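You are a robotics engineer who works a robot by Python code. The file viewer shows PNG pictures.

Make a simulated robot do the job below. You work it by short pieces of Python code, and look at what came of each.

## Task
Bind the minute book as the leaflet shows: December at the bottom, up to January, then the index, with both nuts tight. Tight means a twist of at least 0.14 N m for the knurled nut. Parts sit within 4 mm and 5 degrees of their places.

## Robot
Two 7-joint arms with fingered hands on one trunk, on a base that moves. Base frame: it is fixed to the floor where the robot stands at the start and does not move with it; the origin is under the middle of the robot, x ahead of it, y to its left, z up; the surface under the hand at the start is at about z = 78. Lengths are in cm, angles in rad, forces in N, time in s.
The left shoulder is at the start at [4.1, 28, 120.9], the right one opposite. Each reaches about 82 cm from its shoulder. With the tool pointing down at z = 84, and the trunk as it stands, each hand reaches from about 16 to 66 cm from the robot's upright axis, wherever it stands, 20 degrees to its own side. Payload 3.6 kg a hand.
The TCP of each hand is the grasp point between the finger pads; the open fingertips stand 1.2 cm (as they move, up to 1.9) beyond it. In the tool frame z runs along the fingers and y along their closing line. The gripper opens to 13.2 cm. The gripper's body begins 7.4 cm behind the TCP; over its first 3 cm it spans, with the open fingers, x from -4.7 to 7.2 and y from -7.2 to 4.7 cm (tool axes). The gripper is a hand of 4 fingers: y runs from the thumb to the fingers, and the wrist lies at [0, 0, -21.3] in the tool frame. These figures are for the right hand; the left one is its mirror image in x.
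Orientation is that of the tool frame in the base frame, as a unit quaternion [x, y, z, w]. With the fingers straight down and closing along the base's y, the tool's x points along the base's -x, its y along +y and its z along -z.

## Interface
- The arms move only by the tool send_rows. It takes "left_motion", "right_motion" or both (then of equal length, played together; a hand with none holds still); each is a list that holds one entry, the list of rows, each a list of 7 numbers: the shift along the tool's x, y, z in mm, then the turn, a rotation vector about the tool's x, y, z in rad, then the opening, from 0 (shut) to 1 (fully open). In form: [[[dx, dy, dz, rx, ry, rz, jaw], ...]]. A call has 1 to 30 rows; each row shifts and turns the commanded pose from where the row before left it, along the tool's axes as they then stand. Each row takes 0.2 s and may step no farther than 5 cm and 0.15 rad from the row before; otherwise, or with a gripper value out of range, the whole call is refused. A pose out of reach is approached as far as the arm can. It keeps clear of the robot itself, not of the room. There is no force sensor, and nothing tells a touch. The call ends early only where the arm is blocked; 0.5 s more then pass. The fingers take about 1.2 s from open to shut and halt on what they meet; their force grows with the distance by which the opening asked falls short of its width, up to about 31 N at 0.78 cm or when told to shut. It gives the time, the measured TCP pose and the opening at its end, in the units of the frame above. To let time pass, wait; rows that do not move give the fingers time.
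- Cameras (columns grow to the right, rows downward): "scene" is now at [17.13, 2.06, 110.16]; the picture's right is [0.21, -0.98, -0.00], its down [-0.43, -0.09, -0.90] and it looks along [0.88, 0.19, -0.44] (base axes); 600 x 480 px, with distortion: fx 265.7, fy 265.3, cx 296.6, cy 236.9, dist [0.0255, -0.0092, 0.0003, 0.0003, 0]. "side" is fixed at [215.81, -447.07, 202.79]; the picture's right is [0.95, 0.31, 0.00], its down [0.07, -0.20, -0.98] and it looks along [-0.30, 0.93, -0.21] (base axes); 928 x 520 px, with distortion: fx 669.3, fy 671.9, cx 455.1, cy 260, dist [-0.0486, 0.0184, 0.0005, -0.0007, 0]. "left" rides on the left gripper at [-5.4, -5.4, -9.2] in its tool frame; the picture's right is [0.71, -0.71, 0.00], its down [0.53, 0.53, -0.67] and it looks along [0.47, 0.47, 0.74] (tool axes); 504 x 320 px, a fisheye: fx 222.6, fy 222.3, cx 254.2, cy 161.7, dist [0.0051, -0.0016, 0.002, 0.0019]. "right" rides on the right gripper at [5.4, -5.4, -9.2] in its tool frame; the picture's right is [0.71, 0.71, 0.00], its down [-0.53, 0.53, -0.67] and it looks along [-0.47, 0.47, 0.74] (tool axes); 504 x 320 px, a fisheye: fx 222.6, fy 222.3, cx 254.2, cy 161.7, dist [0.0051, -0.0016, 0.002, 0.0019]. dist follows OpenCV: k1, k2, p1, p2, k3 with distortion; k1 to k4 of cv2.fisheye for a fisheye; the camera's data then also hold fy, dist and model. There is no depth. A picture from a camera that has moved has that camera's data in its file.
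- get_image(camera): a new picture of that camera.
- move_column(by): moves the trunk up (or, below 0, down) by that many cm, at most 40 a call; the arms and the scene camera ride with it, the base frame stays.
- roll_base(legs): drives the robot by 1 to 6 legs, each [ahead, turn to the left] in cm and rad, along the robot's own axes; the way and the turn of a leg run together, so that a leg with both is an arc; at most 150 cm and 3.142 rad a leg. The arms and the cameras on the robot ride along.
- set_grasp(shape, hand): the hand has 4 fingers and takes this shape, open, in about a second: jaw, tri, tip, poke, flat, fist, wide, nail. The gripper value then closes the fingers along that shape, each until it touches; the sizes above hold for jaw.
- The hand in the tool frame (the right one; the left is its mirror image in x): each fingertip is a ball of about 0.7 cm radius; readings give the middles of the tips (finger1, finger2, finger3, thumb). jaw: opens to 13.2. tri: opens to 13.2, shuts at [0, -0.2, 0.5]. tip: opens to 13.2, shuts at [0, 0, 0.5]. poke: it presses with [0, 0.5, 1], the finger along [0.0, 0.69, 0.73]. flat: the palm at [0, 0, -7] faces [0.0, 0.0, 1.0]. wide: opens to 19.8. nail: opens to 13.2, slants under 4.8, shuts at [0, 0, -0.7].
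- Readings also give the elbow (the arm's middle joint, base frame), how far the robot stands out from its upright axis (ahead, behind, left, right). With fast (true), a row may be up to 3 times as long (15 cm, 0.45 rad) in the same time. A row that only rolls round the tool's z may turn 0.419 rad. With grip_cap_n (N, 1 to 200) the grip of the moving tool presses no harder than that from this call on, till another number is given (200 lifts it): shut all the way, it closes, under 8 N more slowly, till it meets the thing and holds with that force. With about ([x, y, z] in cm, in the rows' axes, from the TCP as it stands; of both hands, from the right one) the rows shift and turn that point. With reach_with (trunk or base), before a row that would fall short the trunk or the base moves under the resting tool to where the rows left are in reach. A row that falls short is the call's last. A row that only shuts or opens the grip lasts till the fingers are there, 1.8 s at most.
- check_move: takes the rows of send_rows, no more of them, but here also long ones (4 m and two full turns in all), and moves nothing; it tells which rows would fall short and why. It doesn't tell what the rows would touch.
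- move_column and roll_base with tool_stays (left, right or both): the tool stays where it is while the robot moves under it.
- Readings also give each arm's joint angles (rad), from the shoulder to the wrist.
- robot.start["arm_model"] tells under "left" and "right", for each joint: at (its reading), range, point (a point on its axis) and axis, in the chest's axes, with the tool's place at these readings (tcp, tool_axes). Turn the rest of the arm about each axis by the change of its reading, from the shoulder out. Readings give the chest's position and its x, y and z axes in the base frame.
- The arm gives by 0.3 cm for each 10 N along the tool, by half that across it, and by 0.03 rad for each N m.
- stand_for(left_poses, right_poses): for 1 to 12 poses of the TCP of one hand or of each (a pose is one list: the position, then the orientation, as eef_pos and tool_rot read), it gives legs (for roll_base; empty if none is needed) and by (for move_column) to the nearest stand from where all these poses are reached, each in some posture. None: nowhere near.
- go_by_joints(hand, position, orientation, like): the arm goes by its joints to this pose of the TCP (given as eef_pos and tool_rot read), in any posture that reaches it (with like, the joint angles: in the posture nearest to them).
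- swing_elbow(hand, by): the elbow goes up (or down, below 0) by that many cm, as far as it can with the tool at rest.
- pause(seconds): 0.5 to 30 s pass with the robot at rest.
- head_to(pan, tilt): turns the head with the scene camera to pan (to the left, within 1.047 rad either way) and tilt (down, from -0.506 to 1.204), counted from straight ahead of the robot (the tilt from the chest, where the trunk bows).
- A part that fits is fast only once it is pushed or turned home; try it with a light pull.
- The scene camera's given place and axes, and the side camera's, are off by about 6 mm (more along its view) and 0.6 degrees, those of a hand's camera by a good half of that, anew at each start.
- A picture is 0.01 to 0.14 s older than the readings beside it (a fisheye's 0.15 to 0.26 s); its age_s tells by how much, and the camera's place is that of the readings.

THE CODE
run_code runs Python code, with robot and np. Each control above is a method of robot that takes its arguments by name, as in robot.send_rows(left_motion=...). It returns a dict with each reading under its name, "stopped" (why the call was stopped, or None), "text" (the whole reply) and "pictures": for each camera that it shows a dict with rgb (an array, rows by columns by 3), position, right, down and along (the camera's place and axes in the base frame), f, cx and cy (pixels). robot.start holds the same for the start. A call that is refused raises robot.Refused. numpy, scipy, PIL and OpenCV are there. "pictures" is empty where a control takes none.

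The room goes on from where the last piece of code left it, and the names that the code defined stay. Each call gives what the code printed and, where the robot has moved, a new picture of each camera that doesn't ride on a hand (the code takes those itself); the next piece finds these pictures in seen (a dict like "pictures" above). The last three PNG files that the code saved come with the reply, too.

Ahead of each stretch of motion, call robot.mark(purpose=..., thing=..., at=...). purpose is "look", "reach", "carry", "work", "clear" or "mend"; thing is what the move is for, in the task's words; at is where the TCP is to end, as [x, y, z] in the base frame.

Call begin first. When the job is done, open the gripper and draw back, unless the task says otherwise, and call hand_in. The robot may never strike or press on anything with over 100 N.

Request:
begin()

```text
The code runs in /workdir/runs/start0.
t: 0.0
left_eef_pos: [37.94, 35.59, 114.12]
left_tool_rot: [0.0, 1.0, 0.0, -0.001]
left_width: 13.22
left_shape: jaw
left_fingertips: [[-7.31, 0.06, 0.5], [0.02, 7.3, 0.52], [7.24, -0.02, 0.54], [-0.04, -7.28, 0.49]]
left_joint angles: [1.073, 1.339, -0.49, 1.99, -1.339, 2.011, -0.634]
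left_elbow: [20.4, 54.53, 122.88]
right_eef_pos: [42.02, 1.43, 109.22]
right_tool_rot: [0.001, 1.0, 0.0, -0.001]
right_width: 13.19
right_shape: jaw
right_fingertips: [[7.23, -0.04, 0.49], [0.01, 7.19, 0.52], [-7.18, 0.05, 0.58], [0.0, -7.34, 0.51]]
right_joint angles: [1.553, 0.311, -0.949, 1.478, 1.511, -1.888, -0.119]
right_elbow: [35.38, -25.4, 121.86]
trunk travel left (down, up): [-47.5, 20.1]
robot x, y, heading: [0.06, -0.03, 0.005]
stands out: [49.9, 25.0, 62.0, 34.6]
chest position: [0.41, -0.02, 119.74]
chest axes: [[0.9999, 0.0, -0.0157], [0.0, 1.0, -0.0001], [0.0157, 0.0001, 0.9999]]
head pan, tilt: [0.215, 0.457]
at 0 s; pictures: scene, side
```

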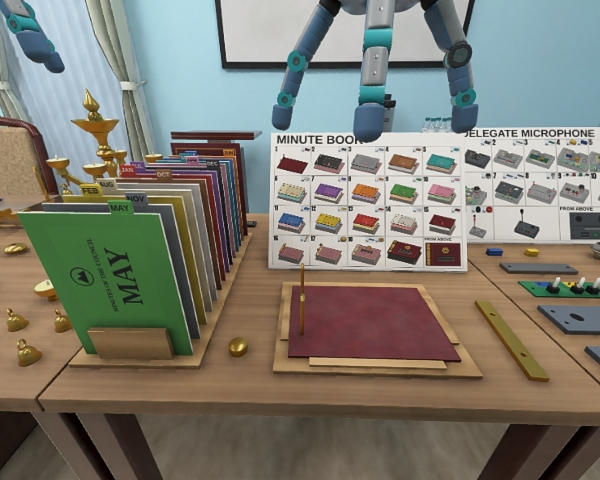

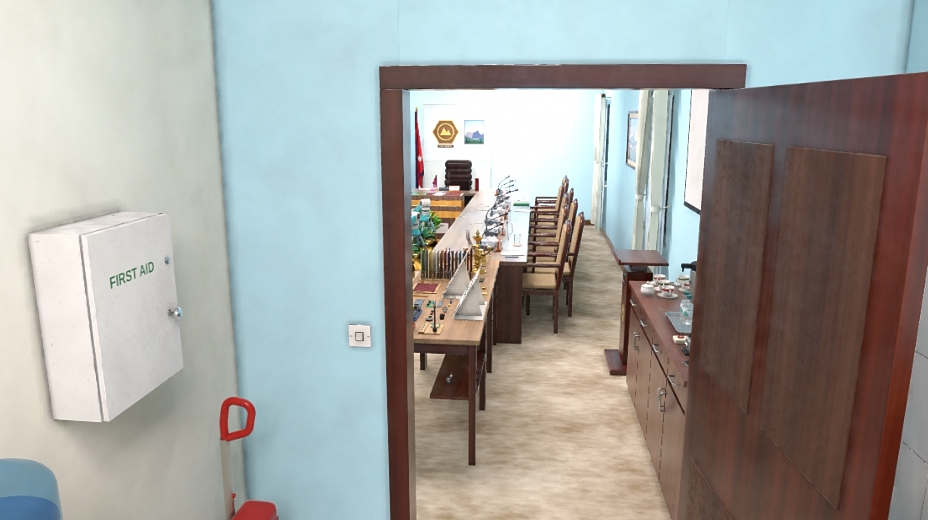

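```python
import cv2, json
from PIL import Image
print(robot.start.keys())
print(robot.start['text'] if 'text' in robot.start else '')
print(robot.start['arm_model'])
def save(img,name,scale=1,crop=None):
    a=img
    if crop: a=a[crop[1]:crop[3],crop[0]:crop[2]]
    a=cv2.resize(a,None,fx=scale,fy=scale,interpolation=cv2.INTER_CUBIC)
    Image.fromarray(a).save(name)
P=robot.start['pictures']
for k,v in P.items():
    print(k,{a:b for a,b in v.items() if a!='rgb'})
save(P['scene']['rgb'],'a.png',5,(260,120,480,280))
l=robot.get_image(camera='left'); r=robot.get_image(camera='right')
print(l.keys())
for k,v in l['pictures'].items(): print(k,{a:b for a,b in v.items() if a!='rgb'})
save(l['pictures']['left']['rgb'],'b.png',2.5)
save(r['pictures']['right']['rgb'],'c.png',2.5)
```

```text
dict_keys(['stopped', 'text', 't', 'left_eef_pos', 'left_tool_rot', 'left_width', 'left_shape', 'left_fingertips', 'left_joint angles', 'left_elbow', 'right_eef_pos', 'right_tool_rot', 'right_width', 'right_shape', 'right_fingertips', 'right_joint angles', 'right_elbow', 'trunk travel left (down, up)', 'robot x, y, heading', 'stands out', 'chest position', 'chest axes', 'head pan, tilt', 'pictures', 'arm_model'])
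t: 0.0
left_eef_pos: [37.94, 35.59, 114.12]
left_tool_rot: [0.0, 1.0, 0.0, -0.001]
left_width: 13.22
left_shape: jaw
left_fingertips: [[-7.31, 0.06, 0.5], [0.02, 7.3, 0.52], [7.24, -0.02, 0.54], [-0.04, -7.28, 0.49]]
left_joint angles: [1.073, 1.339, -0.49, 1.99, -1.339, 2.011, -0.634]
left_elbow: [20.4, 54.53, 122.88]
right_eef_pos: [42.02, 1.43, 109.22]
right_tool_rot: [0.001, 1.0, 0.0, -0.001]
right_width: 13.19
right_shape: jaw
right_fingertips: [[7.23, -0.04, 0.49], [0.01, 7.19, 0.52], [-7.18, 0.05, 0.58], [0.0, -7.34, 0.51]]
right_joint angles: [1.553, 0.311, -0.949, 1.478, 1.511, -1.888, -0.119]
right_elbow: [35.38, -25.4, 121.86]
trunk travel left (down, up): [-47.5, 20.1]
robot x, y, heading: [0.06, -0.03, 0.005]
stands out: [49.9, 25.0, 62.0, 34.6]
chest position: [0.41, -0.02, 119.74]
chest axes: [[0.9999, 0.0, -0.0157], [0.0, 1.0, -0.0001], [0.0157, 0.0001, 0.9999]]
head pan, tilt: [0.215, 0.457]
{'left': {'at': [1.07425, 1.33797, -0.49079, 1.98898, -1.33902, 2.01097, -0.63286], 'range': [[-1.15192, 2.96706], [-0.40143, 2.56563], [-2.56563, 2.56563], [0.03491, 2.51327], [-2.86234, 2.86234], [-2.00713, 2.00713], [-3.00197, 3.00197]], 'point': [[1.89, 21.45, 0.15], [3.66, 27.94, 1.16], [7.84, 36.32, 1.38], [19.86, 54.68, 3.32], [26.84, 49.87, 7.96], [37.18, 35.58, 16.47], [37.27, 35.58, 10.97]], 'axis': [[0.0003, -0.9553, -0.2956], [0.4756, -0.2599, 0.8404], [-0.4466, -0.8944, -0.0238], [0.4442, -0.1985, -0.8737], [-0.5285, 0.7294, -0.4344], [0.8061, 0.5916, 0.0126], [-0.0157, 0.0, 0.9999]], 'slides': [False, False, False, False, False, False, False], 'tcp': [37.52, 35.58, -4.82], 'tool_axes': [[-0.9999, -0.0001, -0.0157], [-0.0001, 1.0, 0.0], [0.0157, 0.0, -0.9999]]}, 'right': {'at': [1.55422, 0.31119, -0.94859, 1.47917, 1.51163, -1.88862, -0.11956], 'range':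 [[-1.15192, 2.96706], [-0.40143, 2.56563], [-2.56563, 2.56563], [0.03491, 2.51327], [-2.86234, 2.86234], [-2.00713, 2.00713], [-3.00197, 3.00197]], 'point': [[1.89, -21.46, 0.15], [3.9, -27.68, 2.04], [13.26, -27.83, 1.93], [35.15, -25.41, 2.6], [39.06, -17.01, 5.37], [41.21, 1.45, 11.53], [41.3, 1.45, 6.03]], 'axis': [[-0.0003, -0.9554, 0.2955], [-0.0158, -0.2954, -0.9552], [0.9998, -0.0157, -0.0116], [0.0061, -0.3167, 0.9485], [0.11, 0.943, 0.3141], [0.9925, -0.121, 0.0156], [0.0157, -0.0001, -0.9999]], 'slides': [False, False, False, False, False, False, False], 'tcp': [41.55, 1.45, -9.76], 'tool_axes': [[-0.9999, 0.0018, -0.0157], [0.0018, 1.0, -0.0001], [0.0157, -0.0001, -0.9999]]}}
scene {'position': array([ 17.13,   2.06, 110.16]), 'right': array([ 2.122e-01, -9.772e-01, -1.000e-04]), 'down': array([-0.433 , -0.0939, -0.8965]), 'along': array([ 0.8761,  0.1903, -0.443 ]), 'f': 265.7, 'cx': 296.6, 'cy': 236.9, 'fy': 265.3, 'dist': array([ 0.0255, -0.0092,  0.0003,  0.0003,  0.    ]), 'model': 'radial', 'age_s': 0.036}
right {'position': array([ 36.48,  -3.94, 118.52]), 'right': array([-0.7065,  0.7077,  0.0012]), 'down': array([0.5274, 0.5253, 0.6678]), 'along': array([ 0.472 ,  0.4724, -0.7444]), 'f': 222.6, 'cx': 254.2, 'cy': 161.7, 'fy': 222.3, 'dist': array([ 0.0051, -0.0016,  0.002 ,  0.0019]), 'model': 'fisheye', 'age_s': 0.203}
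left {'position': array([ 43.43,  30.05, 123.36]), 'right': array([-0.7067, -0.7076,  0.0008]), 'down': array([-0.5249,  0.5249,  0.6701]), 'along': array([-0.4746,  0.4731, -0.7422]), 'f': 222.6, 'cx': 254.2, 'cy': 161.7, 'fy': 222.3, 'dist': array([ 0.0051, -0.0016,  0.002 ,  0.0019]), 'model': 'fisheye', 'age_s': 0.234}
side {'position': array([ 215.81, -447.07,  202.79]), 'right': array([0.9512, 0.3087, 0.    ]), 'down': array([ 0.0663, -0.2044, -0.9766]), 'along': array([-0.3015,  0.9289, -0.2149]), 'f': 669.3, 'cx': 455.1, 'cy': 260.0, 'fy': 671.9, 'dist': array([-0.0486,  0.0184,  0.0005, -0.0007,  0.    ]), 'model': 'radial', 'age_s': 0.086}
dict_keys(['stopped', 'text', 'taken', 'pictures'])
left {'position': array([ 43.43,  30.05, 123.36]), 'right': array([-0.7067, -0.7076,  0.0008]), 'down': array([-0.5249,  0.5249,  0.6701]), 'along': array([-0.4746,  0.4731, -0.7422]), 'f': 222.6, 'cx': 254.2, 'cy': 161.7, 'fy': 222.3, 'dist': array([ 0.0051, -0.0016,  0.002 ,  0.0019]), 'model': 'fisheye', 'age_s': 0.234}
at 0 s; pictures: a.png, b.png, c.png
```

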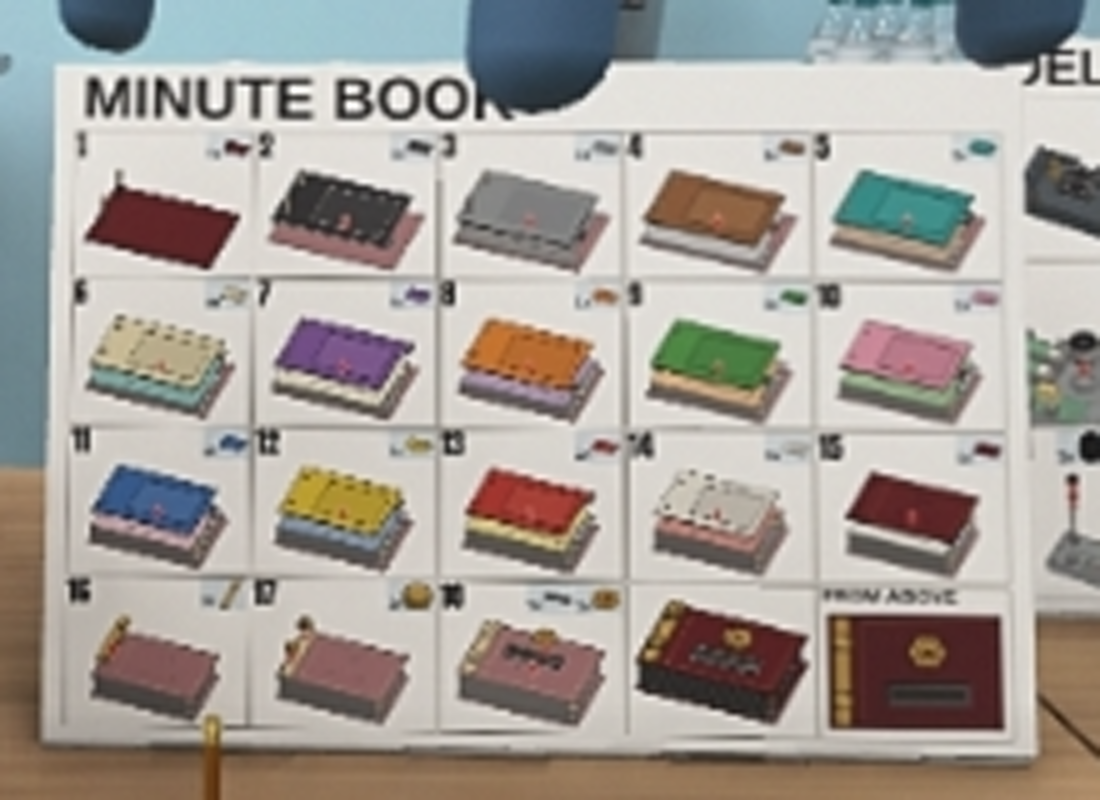

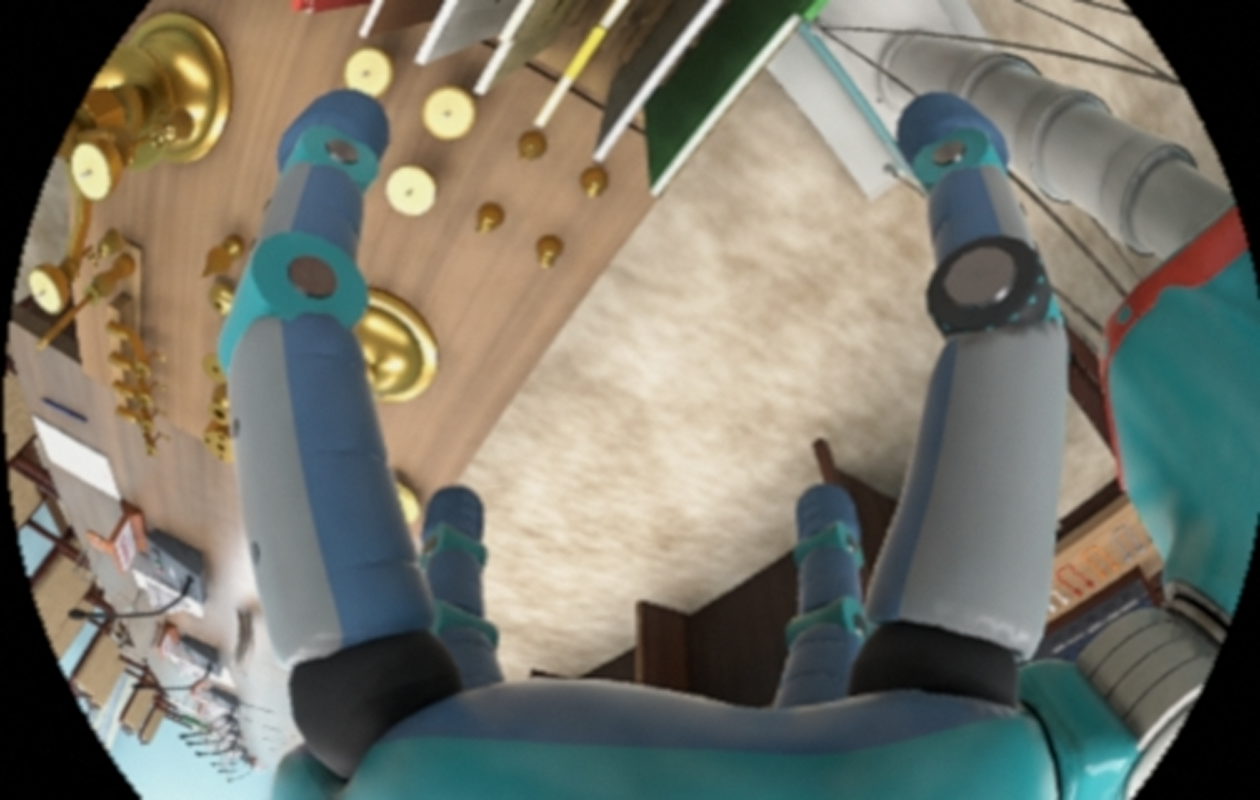

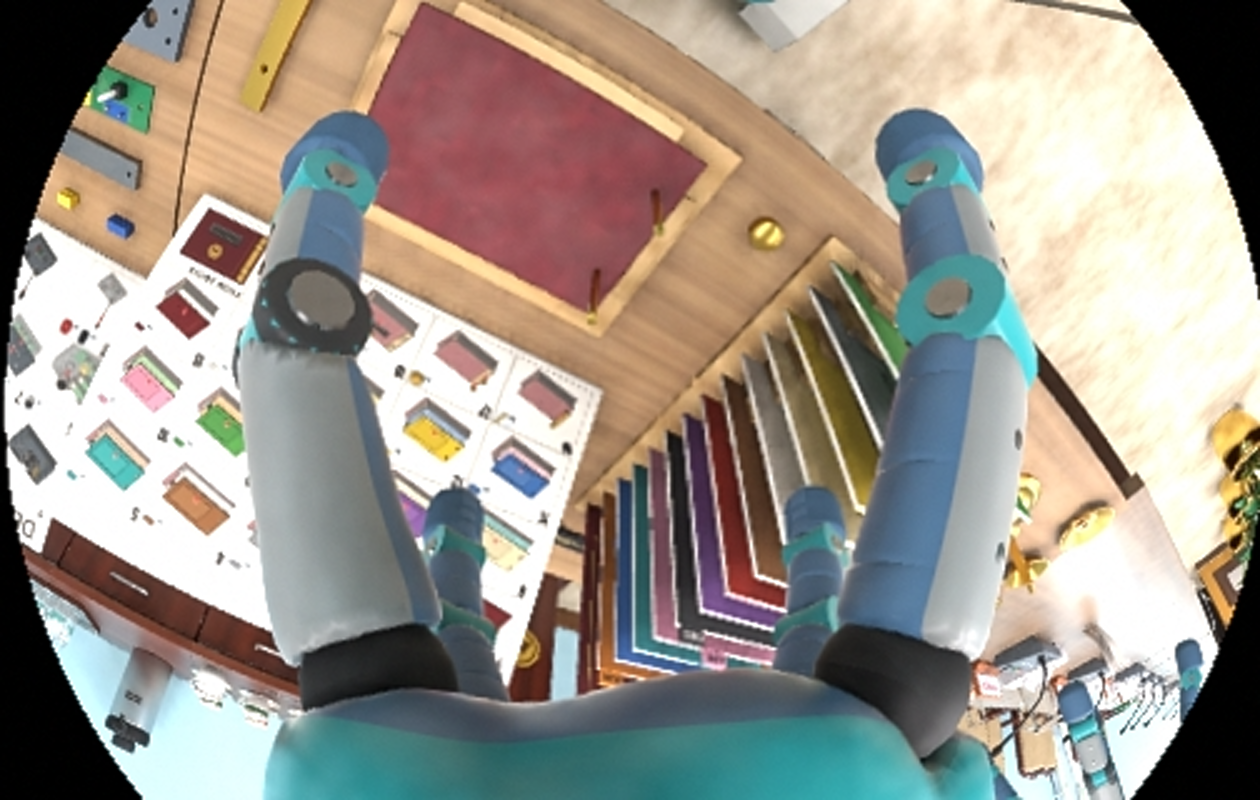

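```python
S=robot.get_image(camera='scene')['pictures']['scene']
save(S['rgb'],'a.png',4,(0,100,280,390))
save(S['rgb'],'b.png',4,(220,230,600,410))
D=robot.get_image(camera='side')['pictures']['side']
save(D['rgb'],'c.png',8,(400,220,520,350))
```

```text
at 0 s; pictures: a.png, b.png, c.png
```

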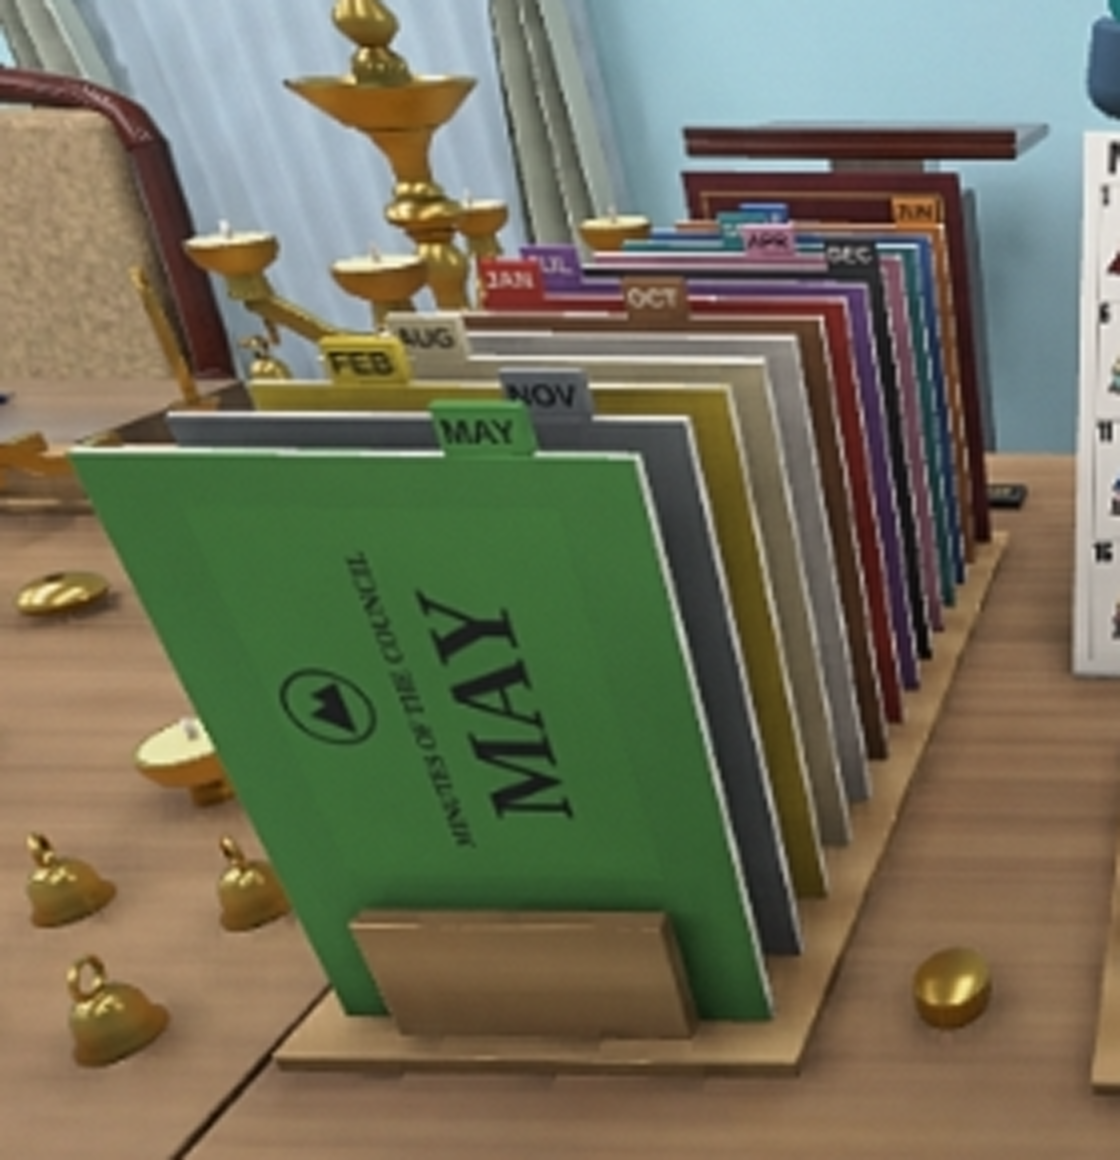

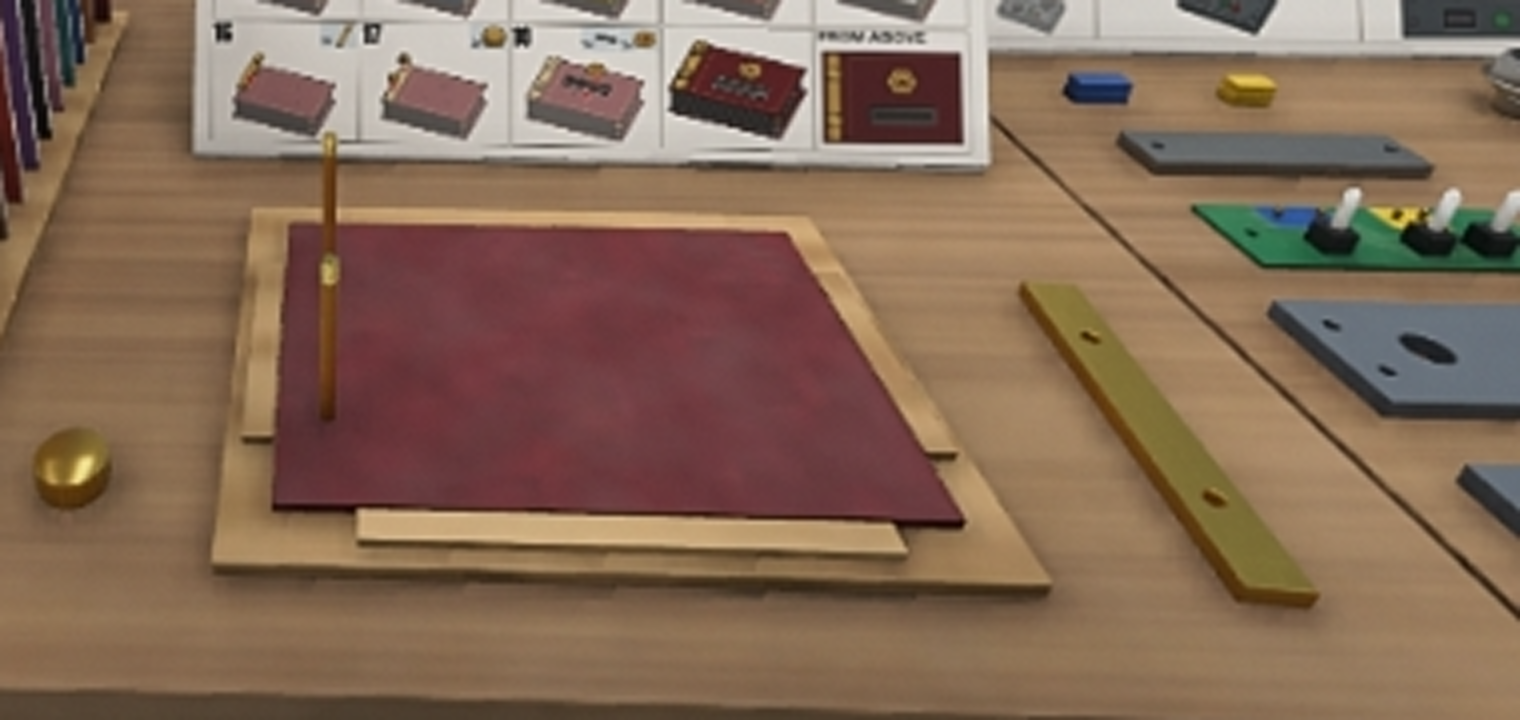

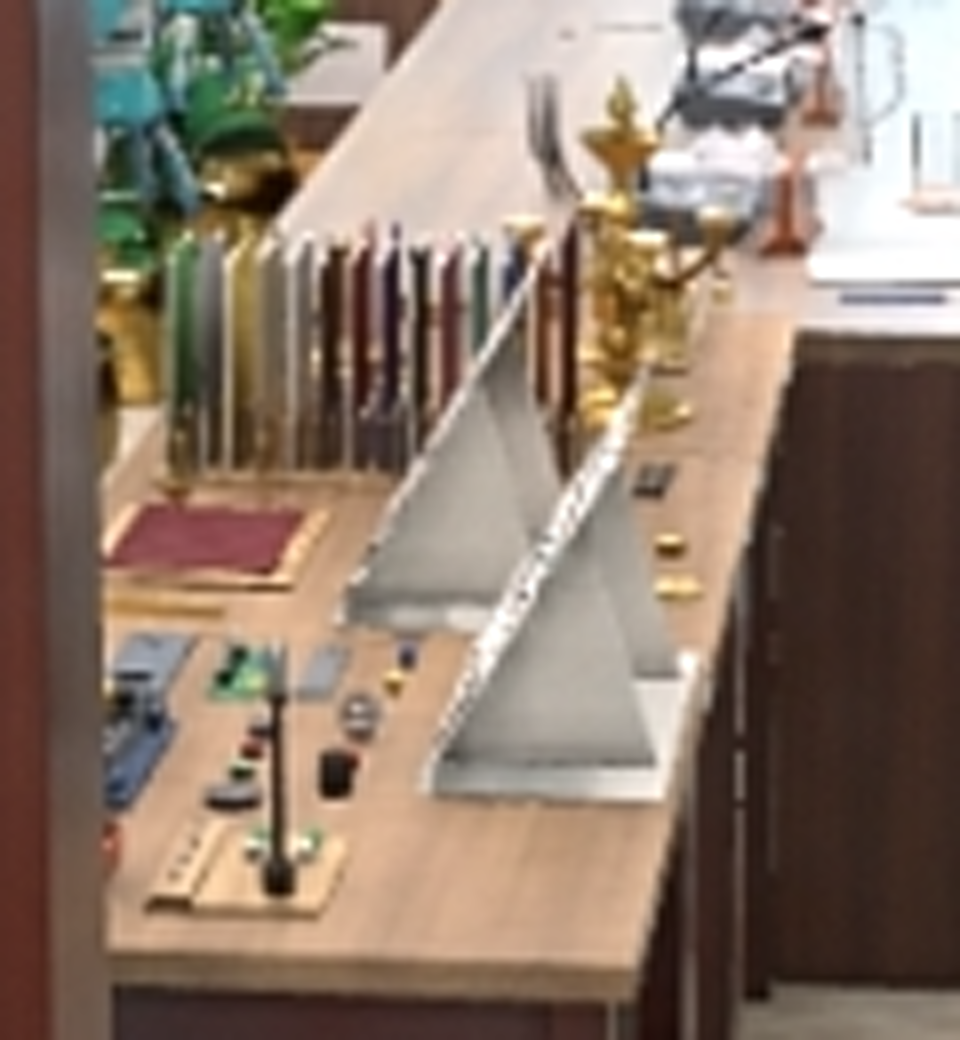

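```python
from scipy.spatial.transform import Rotation as Rot
def cam_R(c): return np.stack([c['right'],c['down'],c['along']],1)
def K(c): return np.array([[c['f'],0,c['cx']],[0,c.get('fy',c['f']),c['cy']],[0,0,1.]])
def ray(c,u,v):
    p=np.array([[[u,v]]],float)
    if c['model']=='fisheye':
        x=(u-c['cx'])/c['f']; y=(v-c['cy'])/c['fy']; rd=np.hypot(x,y); th=rd; k=c['dist']
        for _ in range(20):
            th=th-(th*(1+k[0]*th**2+k[1]*th**4+k[2]*th**6+k[3]*th**8)-rd)/(1+3*k[0]*th**2+5*k[1]*th**4+7*k[2]*th**6+9*k[3]*th**8)
        d=np.array([np.sin(th)*x/max(rd,1e-9),np.sin(th)*y/max(rd,1e-9),np.cos(th)])
    else:
        q=cv2.undistortPoints(p,K(c),np.array(c['dist']))[0,0]
        d=np.array([q[0],q[1],1.])
    d=cam_R(c)@d
    return d/np.linalg.norm(d)
def proj(c,X):
    X=np.atleast_2d(np.array(X,float))
    q=(X-c['position'])@cam_R(c)
    if c['model']=='fisheye':
        r=np.hypot(q[:,0],q[:,1]); th=np.arctan2(r,q[:,2]); k=c['dist']
        rd=th*(1+k[0]*th**2+k[1]*th**4+k[2]*th**6+k[3]*th**8)
        s=rd/np.maximum(r,1e-9)
        return np.stack([c['cx']+c['f']*q[:,0]*s,c['cy']+c['fy']*q[:,1]*s],1)
    else:
        x=q[:,0]/q[:,2]; y=q[:,1]/q[:,2]; k1,k2,p1,p2,k3=c['dist']; r2=x*x+y*y
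        f=1+k1*r2+k2*r2**2+k3*r2**3
        xd=x*f+2*p1*x*y+p2*(r2+2*x*x); yd=y*f+p1*(r2+2*y*y)+2*p2*x*y
        return np.stack([c['cx']+c['f']*xd,c['cy']+c['fy']*yd],1)
def onz(c,u,v,z):
    d=ray(c,u,v); return c['position']+d*(z-c['position'][2])/d[2]
def onplane(c,u,v,p0,n):
    d=ray(c,u,v); return c['position']+d*np.dot(np.array(p0)-c['position'],n)/np.dot(d,n)
def tri(obs):
    A=np.zeros((3,3)); b=np.zeros(3)
    for c,u,v in obs:
        d=ray(c,u,v); M=np.eye(3)-np.outer(d,d); A+=M; b+=M@c['position']
    X=np.linalg.solve(A,b)
    return X,[np.round(proj(c,X)[0]-[u,v],1) for c,u,v in obs]
np.set_printoptions(precision=2,suppress=True,linewidth=150)
R0=r['pictures']['right']; L0=l['pictures']['left']; S0=S; D0=D
def b2s(x,y): return (220+(x+.5)/4-.5,230+(y+.5)/4-.5)
def a2s(x,y): return (0+(x+.5)/4-.5,100+(y+.5)/4-.5)
def c2r(x,y): return ((x+.5)/2.5-.5,(y+.5)/2.5-.5)
for n,ps,pr in [('cover FL',(273,505),(708,163)),('cover FR',(965,521),(422,3)),('cover BL',(290,224),(586,310)),('post1 base',(328,418),(656,190)),('post1 top',(330,258),(659,234)),('post2 top',(330,133),(592,323)),('nut',(73,460),(766,233)),('strip hole',(1090,336),(264,69)),('jig FL',(214,567),(742,160))]:
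    print(n,*tri([(S0,*b2s(*ps)),(R0,*c2r(*pr))]))
for n,p in [('plate',(652,480)),('nut2',(670,547)),('emblem',(675,588)),('table back',(640,990)),('table back2',(790,330)),('leaflet front R',(340,618)),('leaflet back R',(695,670)),('nut1',(175,490))]:
    print(n,onz(D0,400+(p[0]+.5)/8-.5,220+(p[1]+.5)/8-.5,78))
for n,p in [('rack FL',(277,1068)),('rack FR',(800,1072)),('rack BR',(1008,540)),('plate',(1010,498)),('table back',(1030,455)),('leaf FL',(1073,674))]:
    print(n,onz(S0,*a2s(*p),78))
```

```text
cover FL [41.18  8.21 80.03] [array([2. , 1.1]), array([1. , 1.4])]
cover FR [ 45.89 -14.26  79.71] [array([2.6, 0.7]), array([0.9, 1.3])]
cover BL [56.82 11.03 79.51] [array([2.7, 1.4]), array([1.7, 2.1])]
post1 base [45.29  7.16 79.98] [array([1.8, 0.9]), array([0.9, 1.3])]
post1 top [45.54  7.28 87.12] [array([1.3, 0.7]), array([0.8, 1.1])]
post2 top [53.25  8.81 87.19] [array([1.1, 0.6]), array([0.7, 1. ])]
nut [41.61 15.52 79.87] [array([2. , 1.2]), array([1. , 1.4])]
strip hole [ 57.12 -22.41  79.32] [array([2.5, 0.4]), array([1. , 1.2])]
jig FL [39.28  9.85 79.1 ] [array([1.1, 0.6]), array([0.5, 0.7])]
plate [81.11 32.39 78.  ]
nut2 [89.49  8.8  78.  ]
emblem [93.74 -4.72 78.  ]
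table back [ 119.84 -107.38   78.  ]
table back2 [ 77.21 100.76  78.  ]
leaflet front R [ 68.71 -23.2   78.  ]
leaflet back R [102.34 -29.33  78.  ]
nut1 [39.03 14.64 78.  ]
rack FL [35.1  37.74 78.  ]
rack FR [38.58 20.25 78.  ]
rack BR [79.48 28.39 78.  ]
plate [86.42 30.88 78.  ]
table back [95.24 32.47 78.  ]
leaf FL [64.17 18.76 78.  ]
at 0 s; pictures: none, as the robot has not moved
```

```python
robot.mark(purpose='look',thing='table legs and own base',at=[42,1.4,109.2])
o=robot.head_to(pan=0.2,tilt=1.2)
print(o['text'])
S1=o['pictures']['scene']
print({a:b for a,b in S1.items() if a!='rgb'})
save(S1['rgb'],'a.png',2)
```

```text
t: 1.5
left_eef_pos: [37.95, 35.62, 114.04]
left_tool_rot: [0.0, 1.0, 0.0, -0.001]
left_width: 13.22
left_shape: jaw
left_fingertips: [[-7.31, 0.06, 0.5], [0.02, 7.3, 0.52], [7.24, -0.02, 0.54], [-0.04, -7.28, 0.49]]
left_joint angles: [1.073, 1.337, -0.492, 1.99, -1.34, 2.011, -0.634]
left_elbow: [20.64, 54.89, 122.78]
right_eef_pos: [41.86, 1.48, 109.1]
right_tool_rot: [0.001, 1.0, 0.0, -0.002]
right_width: 13.19
right_shape: jaw
right_fingertips: [[7.23, -0.04, 0.49], [0.01, 7.19, 0.52], [-7.18, 0.05, 0.58], [0.0, -7.34, 0.51]]
right_joint angles: [1.552, 0.311, -0.949, 1.48, 1.511, -1.888, -0.12]
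right_elbow: [35.38, -25.4, 121.86]
trunk travel left (down, up): [-47.5, 20.1]
robot x, y, heading: [0.06, -0.03, 0.005]
stands out: [49.9, 25.0, 62.0, 34.6]
chest position: [0.41, -0.02, 119.74]
chest axes: [[0.9999, 0.0, -0.0157], [0.0, 1.0, -0.0001], [0.0157, 0.0001, 0.9999]]
head pan, tilt: [0.201, 1.199]
Traceback (most recent call last):
  File "code4", line 5, in <module>
    S1=o['pictures']['scene']
       ~~~~~~~~~~~~~^^^^^^^^^
KeyError: 'scene'
at 1 s; pictures: scene, side
```

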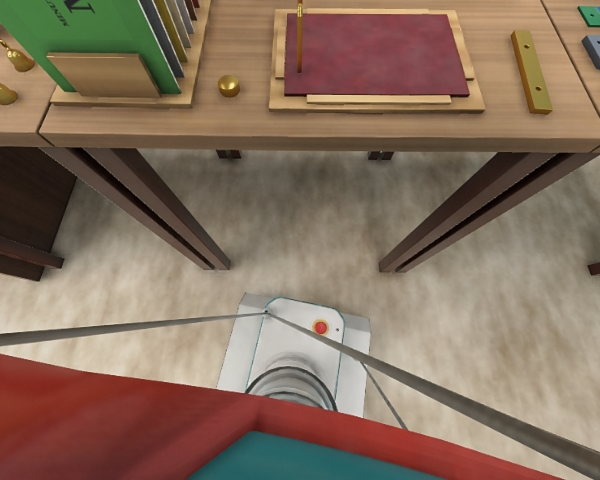

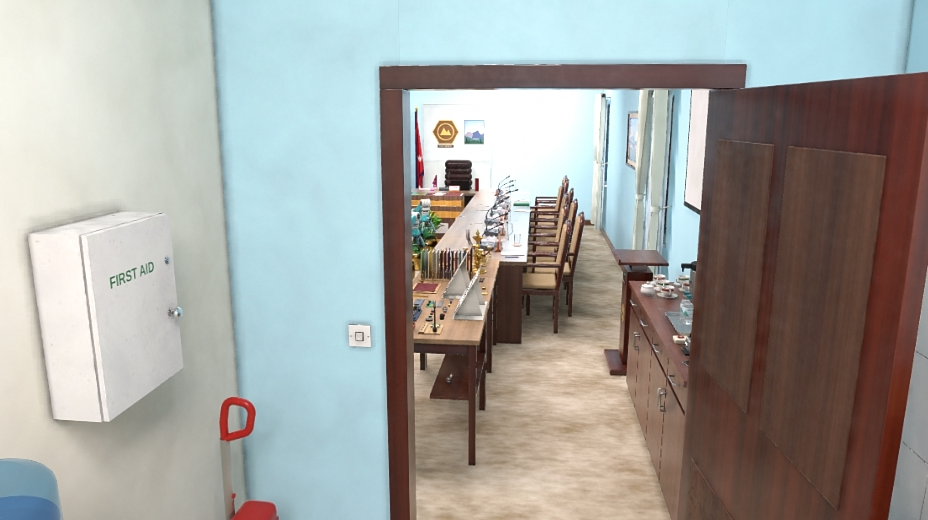

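```python
S1=seen['scene']
print({a:b for a,b in S1.items() if a!='rgb'})
save(S1['rgb'],'a.png',4,(200,0,580,170))
save(S1['rgb'],'b.png',4,(170,230,450,430))
save(S1['rgb'],'c.png',4,(0,0,280,170))
for n,p,z in [('leg L',(230,268),0),('leg L2',(205,268),0),('leg R',(380,271),0),('leg R2',(405,271),0),('base FL',(245,293),15),('base FR',(371,319),15),('base FL',(245,293),25),('base FR',(371,319),25),('edge L',(38,132),78),('edge R',(590,139),78),('edge M',(300,136),78)]:
    print(n,onz(S1,*p,z))
```

```text
{'position': array([ 13.33,   1.17, 104.14]), 'right': array([ 0.2 , -0.98, -0.  ]), 'down': array([-0.91, -0.19, -0.36]), 'along': array([ 0.35,  0.07, -0.93]), 'f': 265.7, 'cx': 296.6, 'cy': 236.9, 'fy': 265.3, 'dist': array([ 0.03, -0.01,  0.  ,  0.  ,  0.  ]), 'model': 'radial', 'age_s': 0.032}
leg L [34.44 32.78  0.  ]
leg L2 [32.46 42.58  0.  ]
leg R [ 45.26 -26.28   0.  ]
leg R2 [ 47.27 -35.99   0.  ]
base FL [24.2  20.88 15.  ]
base FR [ 24.34 -20.87  15.  ]
base FL [22.98 18.67 25.  ]
base FR [ 23.1  -18.39  25.  ]
edge L [30.46 36.98 78.  ]
edge R [ 42.79 -28.92  78.  ]
edge M [36.45  5.47 78.  ]
at 1 s; pictures: a.png, b.png, c.png
```

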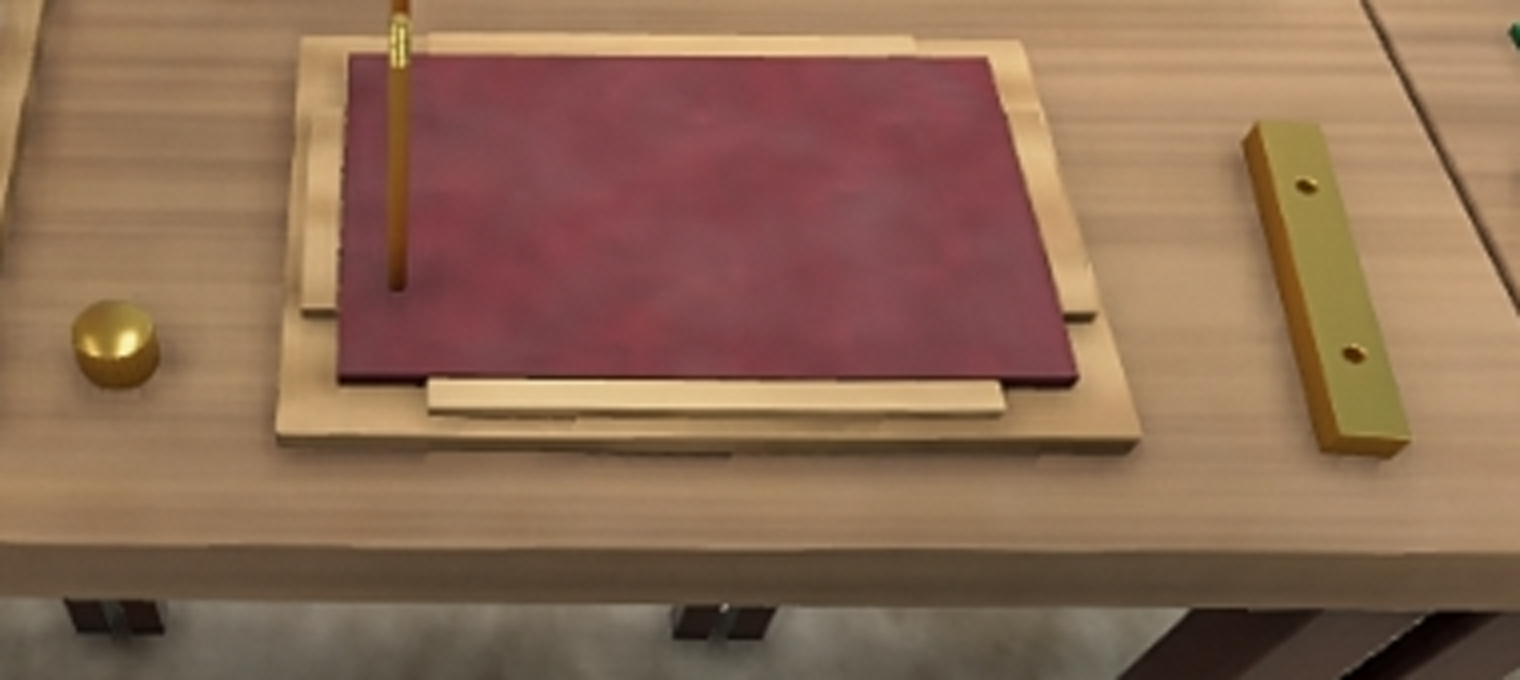

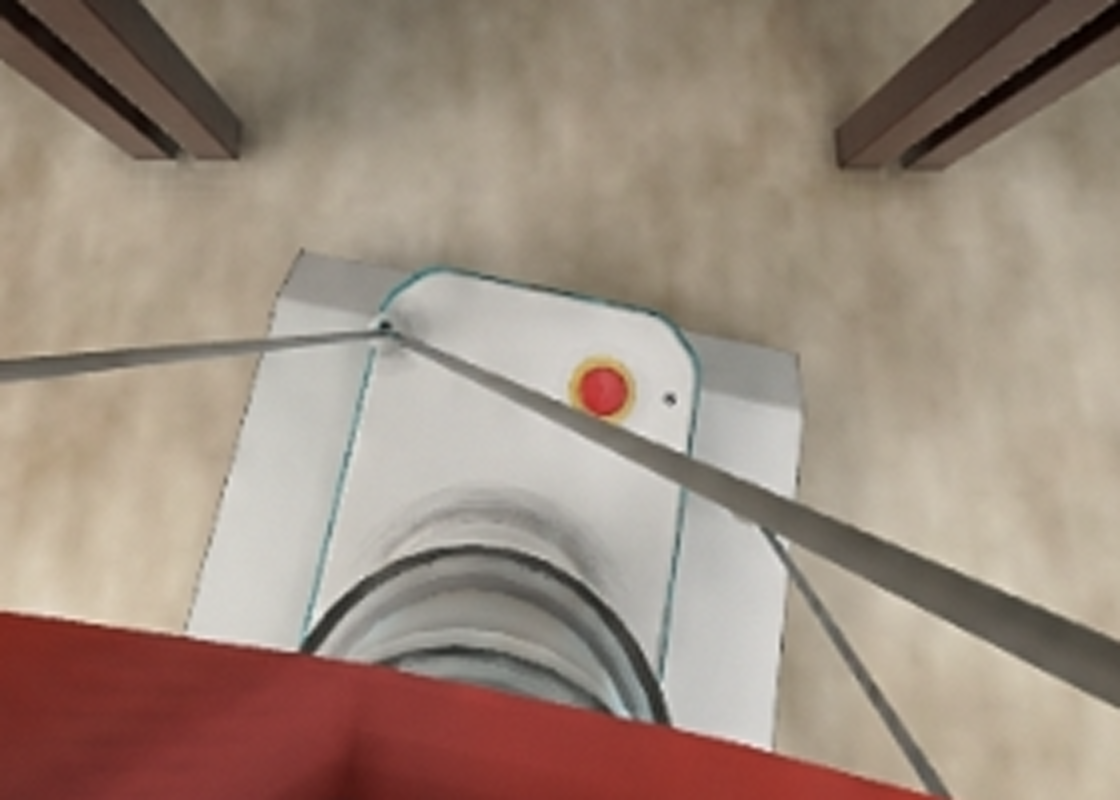

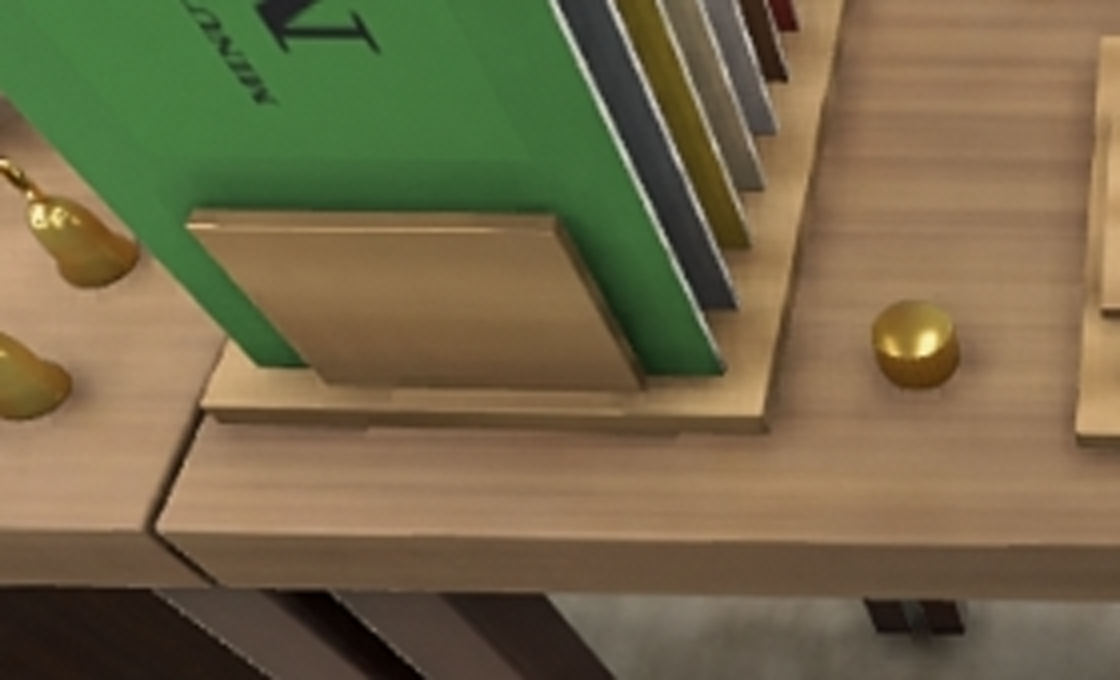

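```python
PHI=0.2
Uv=np.array([np.cos(PHI),np.sin(PHI),0]); Vv=np.array([-np.sin(PHI),np.cos(PHI),0]); Zv=np.array([0,0,1.])
RT=np.stack([Uv,Vv,Zv],1)
def T(X): return np.array(X)@RT      # base -> table
def B(X): return np.array(X)@RT.T    # table -> base
names=['MAY','NOV','FEB','AUG','INDEX','OCT','JAN','JUL','DEC','APR','SEP','MAR','JUN','COVER']
bot=[(772,1018),(803,953),(828,895),(850,843),(870,798),(887,757),(902,721),(919,688),(931,657),(943,630),(955,604),(965,582),(975,560),(990,540)]
top=[(638,455),(690,419),(728,386),(765,358),(798,336),(823,317),(846,298),(866,284),(880,268),(900,256),(915,246),(930,237),(942,224),(958,175)]
for n,b_,t_ in zip(names,bot,top):
    pb=T(onz(S0,*a2s(*b_),78.7))
    pt=T(onplane(S0,*a2s(*t_),B([0,pb[1],0]),Vv))
    pt2=T(onplane(S0,*a2s(*t_),B(pb),Uv))
    print(n,pb,pt,pt2)
print(T(onz(S0,*a2s(345,1016),78.7)))
print(T(onplane(S0,*a2s(71,450),B([43.5,0,0]),Uv)))
save(R0['rgb'],'a.png',7,(220,85,400,290))
save(L0['rgb'],'b.png',7,(105,0,345,100))
```

```text
MAY [43.42 13.6  78.7 ] [43.58 13.6  99.82] [43.42 13.51 99.88]
NOV [46.32 13.51 78.7 ] [46.53 13.51 99.8 ] [46.32 13.4  99.87]
FEB [49.28 13.51 78.7 ] [49.34 13.51 99.9 ] [49.28 13.48 99.92]
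AUG [52.29 13.54 78.7 ] [52.54 13.54 99.88] [52.29 13.44 99.96]
INDEX [55.23 13.52 78.7 ] [55.73 13.52 99.8 ] [55.23 13.33 99.93]
OCT [58.22 13.56 78.7 ] [58.7  13.56 99.76] [58.22 13.39 99.88]
JAN [61.14 13.59 78.7 ] [61.82 13.59 99.79] [61.14 13.37 99.95]
JUL [64.11 13.46 78.7 ] [64.31 13.46 99.84] [64.11 13.39 99.88]
DEC [67.17 13.53 78.7 ] [ 66.92  13.53 100.  ] [67.17 13.6  99.95]
APR [70.09 13.51 78.7 ] [70.41 13.51 99.88] [70.09 13.43 99.94]
SEP [73.17 13.47 78.7 ] [73.23 13.47 99.84] [73.17 13.45 99.85]
MAR [76.   13.44 78.7 ] [76.4  13.44 99.74] [76.   13.34 99.81]
JUN [79.06 13.4  78.7 ] [79.29 13.4  99.95] [79.06 13.35 99.99]
COVER [82.08 12.97 78.7 ] [ 82.63  12.97 102.17] [ 82.08  12.85 102.24]
[43.44 28.57 78.7 ]
[43.5  28.46 99.89]
at 1 s; pictures: a.png, b.png
```

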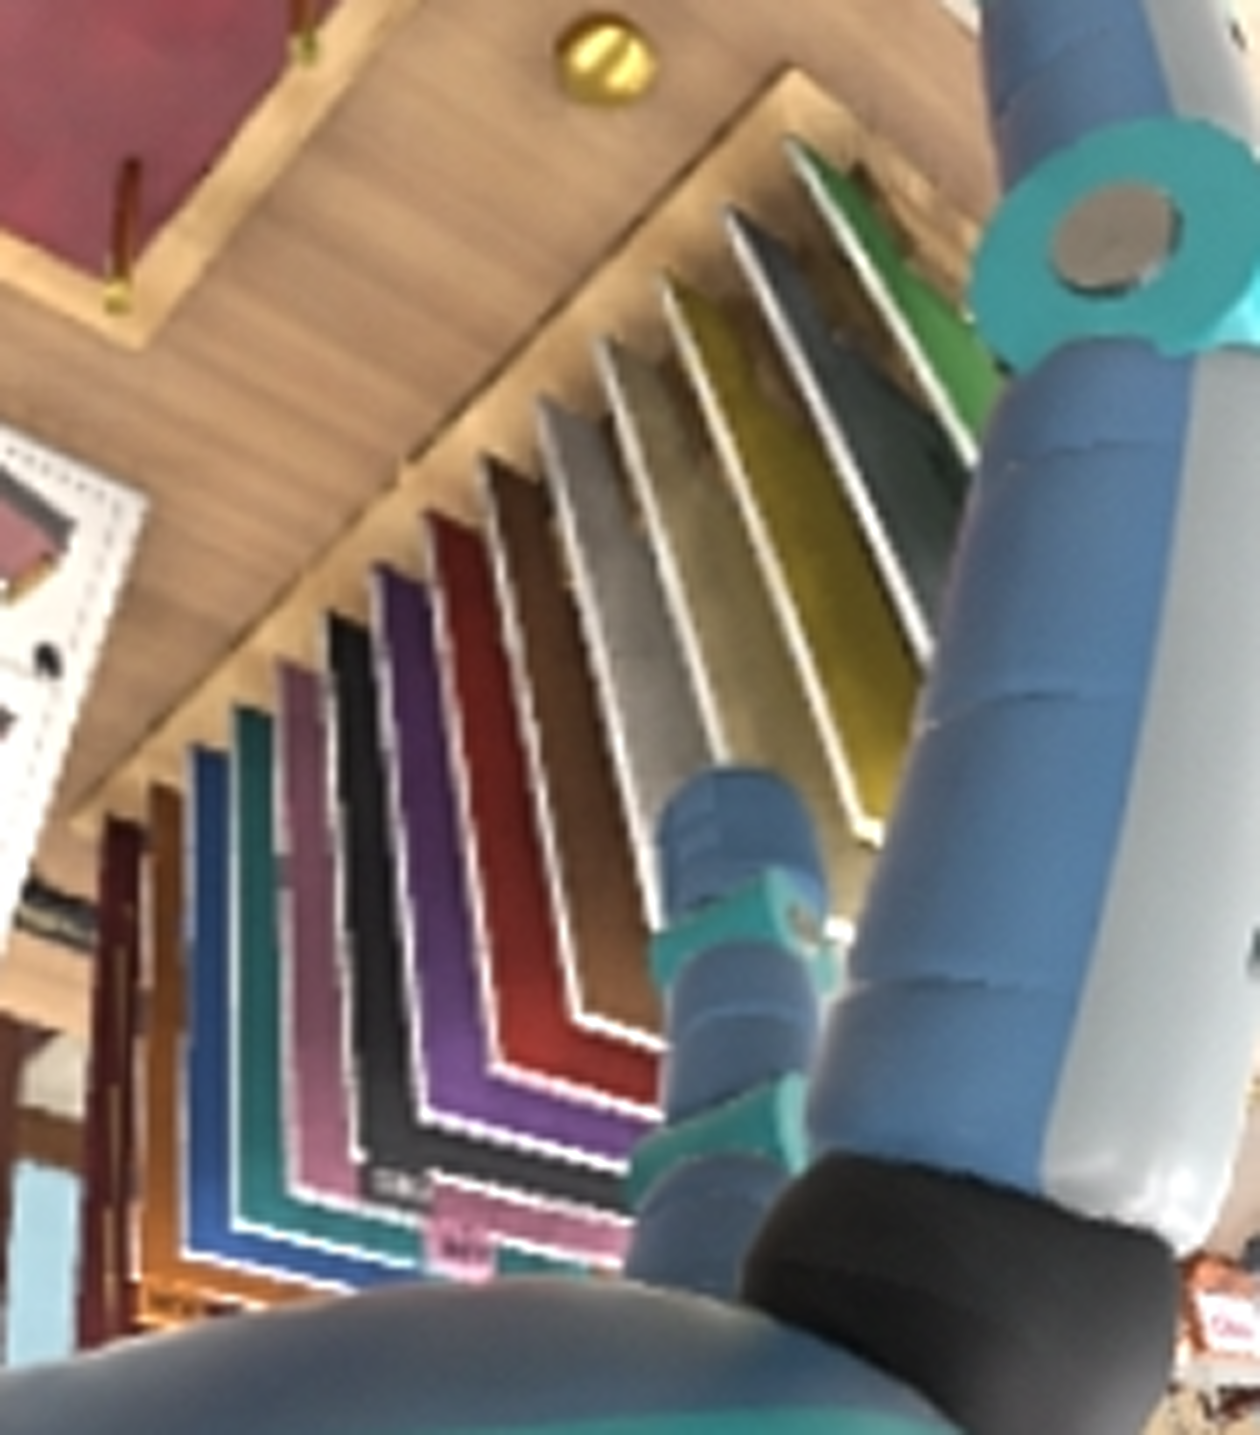

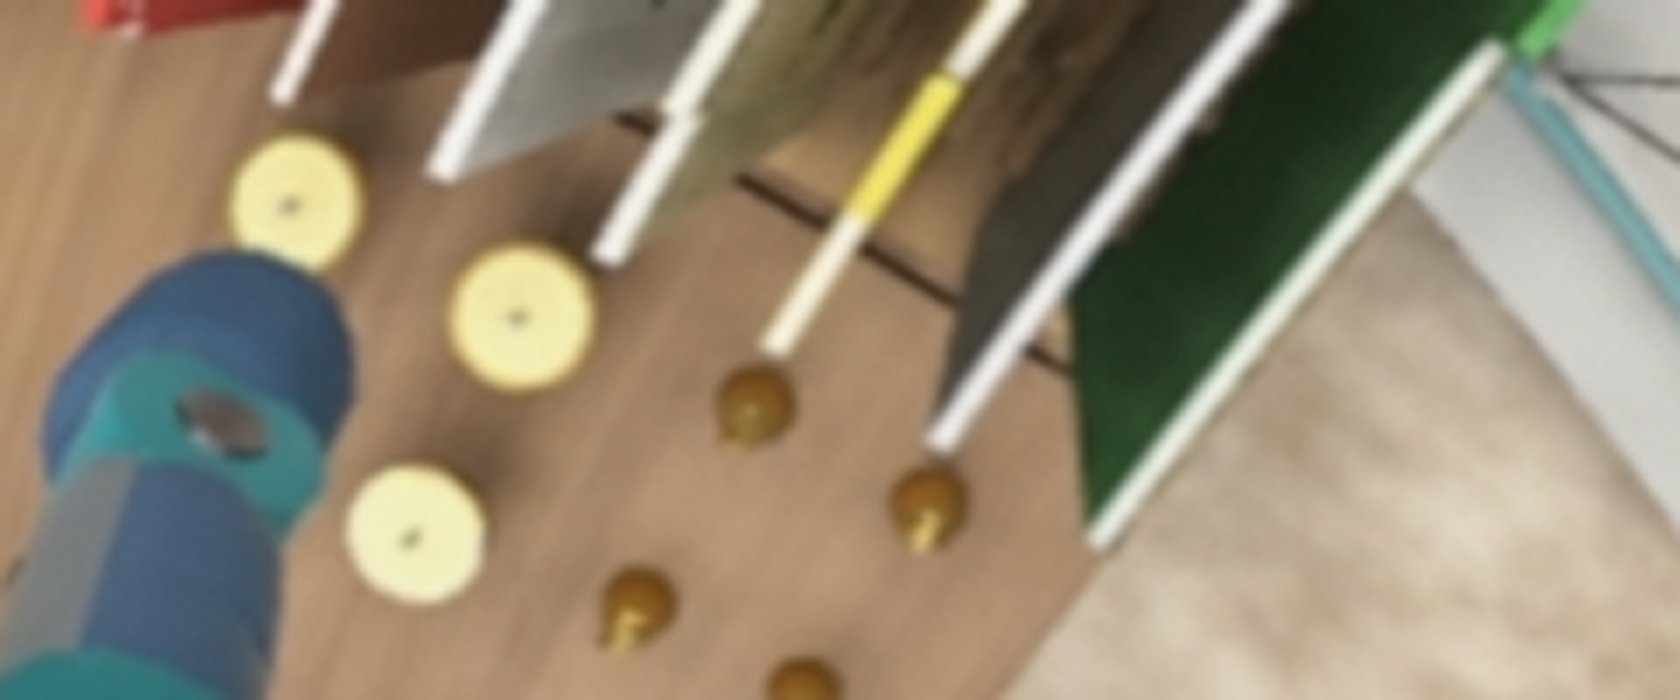

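```python
print(tri([(S1,266,315),(L0,*c2r(825,28))]))
def plane(c,p,q): n=np.cross(ray(c,*p),ray(c,*q)); return n/np.linalg.norm(n)
for nm,(p,q) in {'A':(c2r(825,28),c2r(1260,75)),'B':(c2r(825,28),c2r(1130,225))}.items():
    n=plane(L0,p,q)
    for pp in [(0,340),(100,331),(600,468),(450,400)]:
        print(nm,pp,onplane(S1,*pp,L0['position'],n))
save(L0['rgb'],'a.png',6,(290,0,504,200))
save(S1['rgb'],'b.png',2)
AM=robot.start['arm_model']
def fk(side,q,full=False):
    m=AM[side]; R=np.eye(3); t=np.zeros(3); pts=[]; ax=[]
    for i in range(7):
        a=np.array(m['axis'][i]); a=a/np.linalg.norm(a); p=np.array(m['point'][i])
        pts.append(R@p+t); ax.append(R@a)
        Ri=Rot.from_rotvec(a*(q[i]-m['at'][i])).as_matrix()
        t=R@(p-Ri@p)+t; R=R@Ri
    P=R@np.array(m['tcp'])+t; Rt=R@np.array(m['tool_axes']).T
    if full: return P,Rt,np.array(pts),np.array(ax)
    return P,Rt
print(fk('right',AM['right']['at']))
```

```text
(array([18.5 , 10.53, 26.29]), [array([ 1.8, -1.3]), array([-0.1,  1.3])])
A (0, 340) [ 15.56 -10.07 115.31]
A (100, 331) [ 15.32 -11.75 123.05]
A (600, 468) [ 10.98 -12.54  89.81]
A (450, 400) [ 11.71 -10.17  82.31]
B (0, 340) [11.4  10.9  94.47]
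B (100, 331) [11.84 10.82 90.01]
B (600, 468) [ 15.68  14.87 118.46]
B (450, 400) [ 15.4   15.68 132.07]
(array([41.55,  1.45, -9.76]), array([[-1.  ,  0.  ,  0.02],
       [ 0.  ,  1.  , -0.  ],
       [-0.02, -0.  , -1.  ]]))
at 1 s; pictures: a.png, b.png
```

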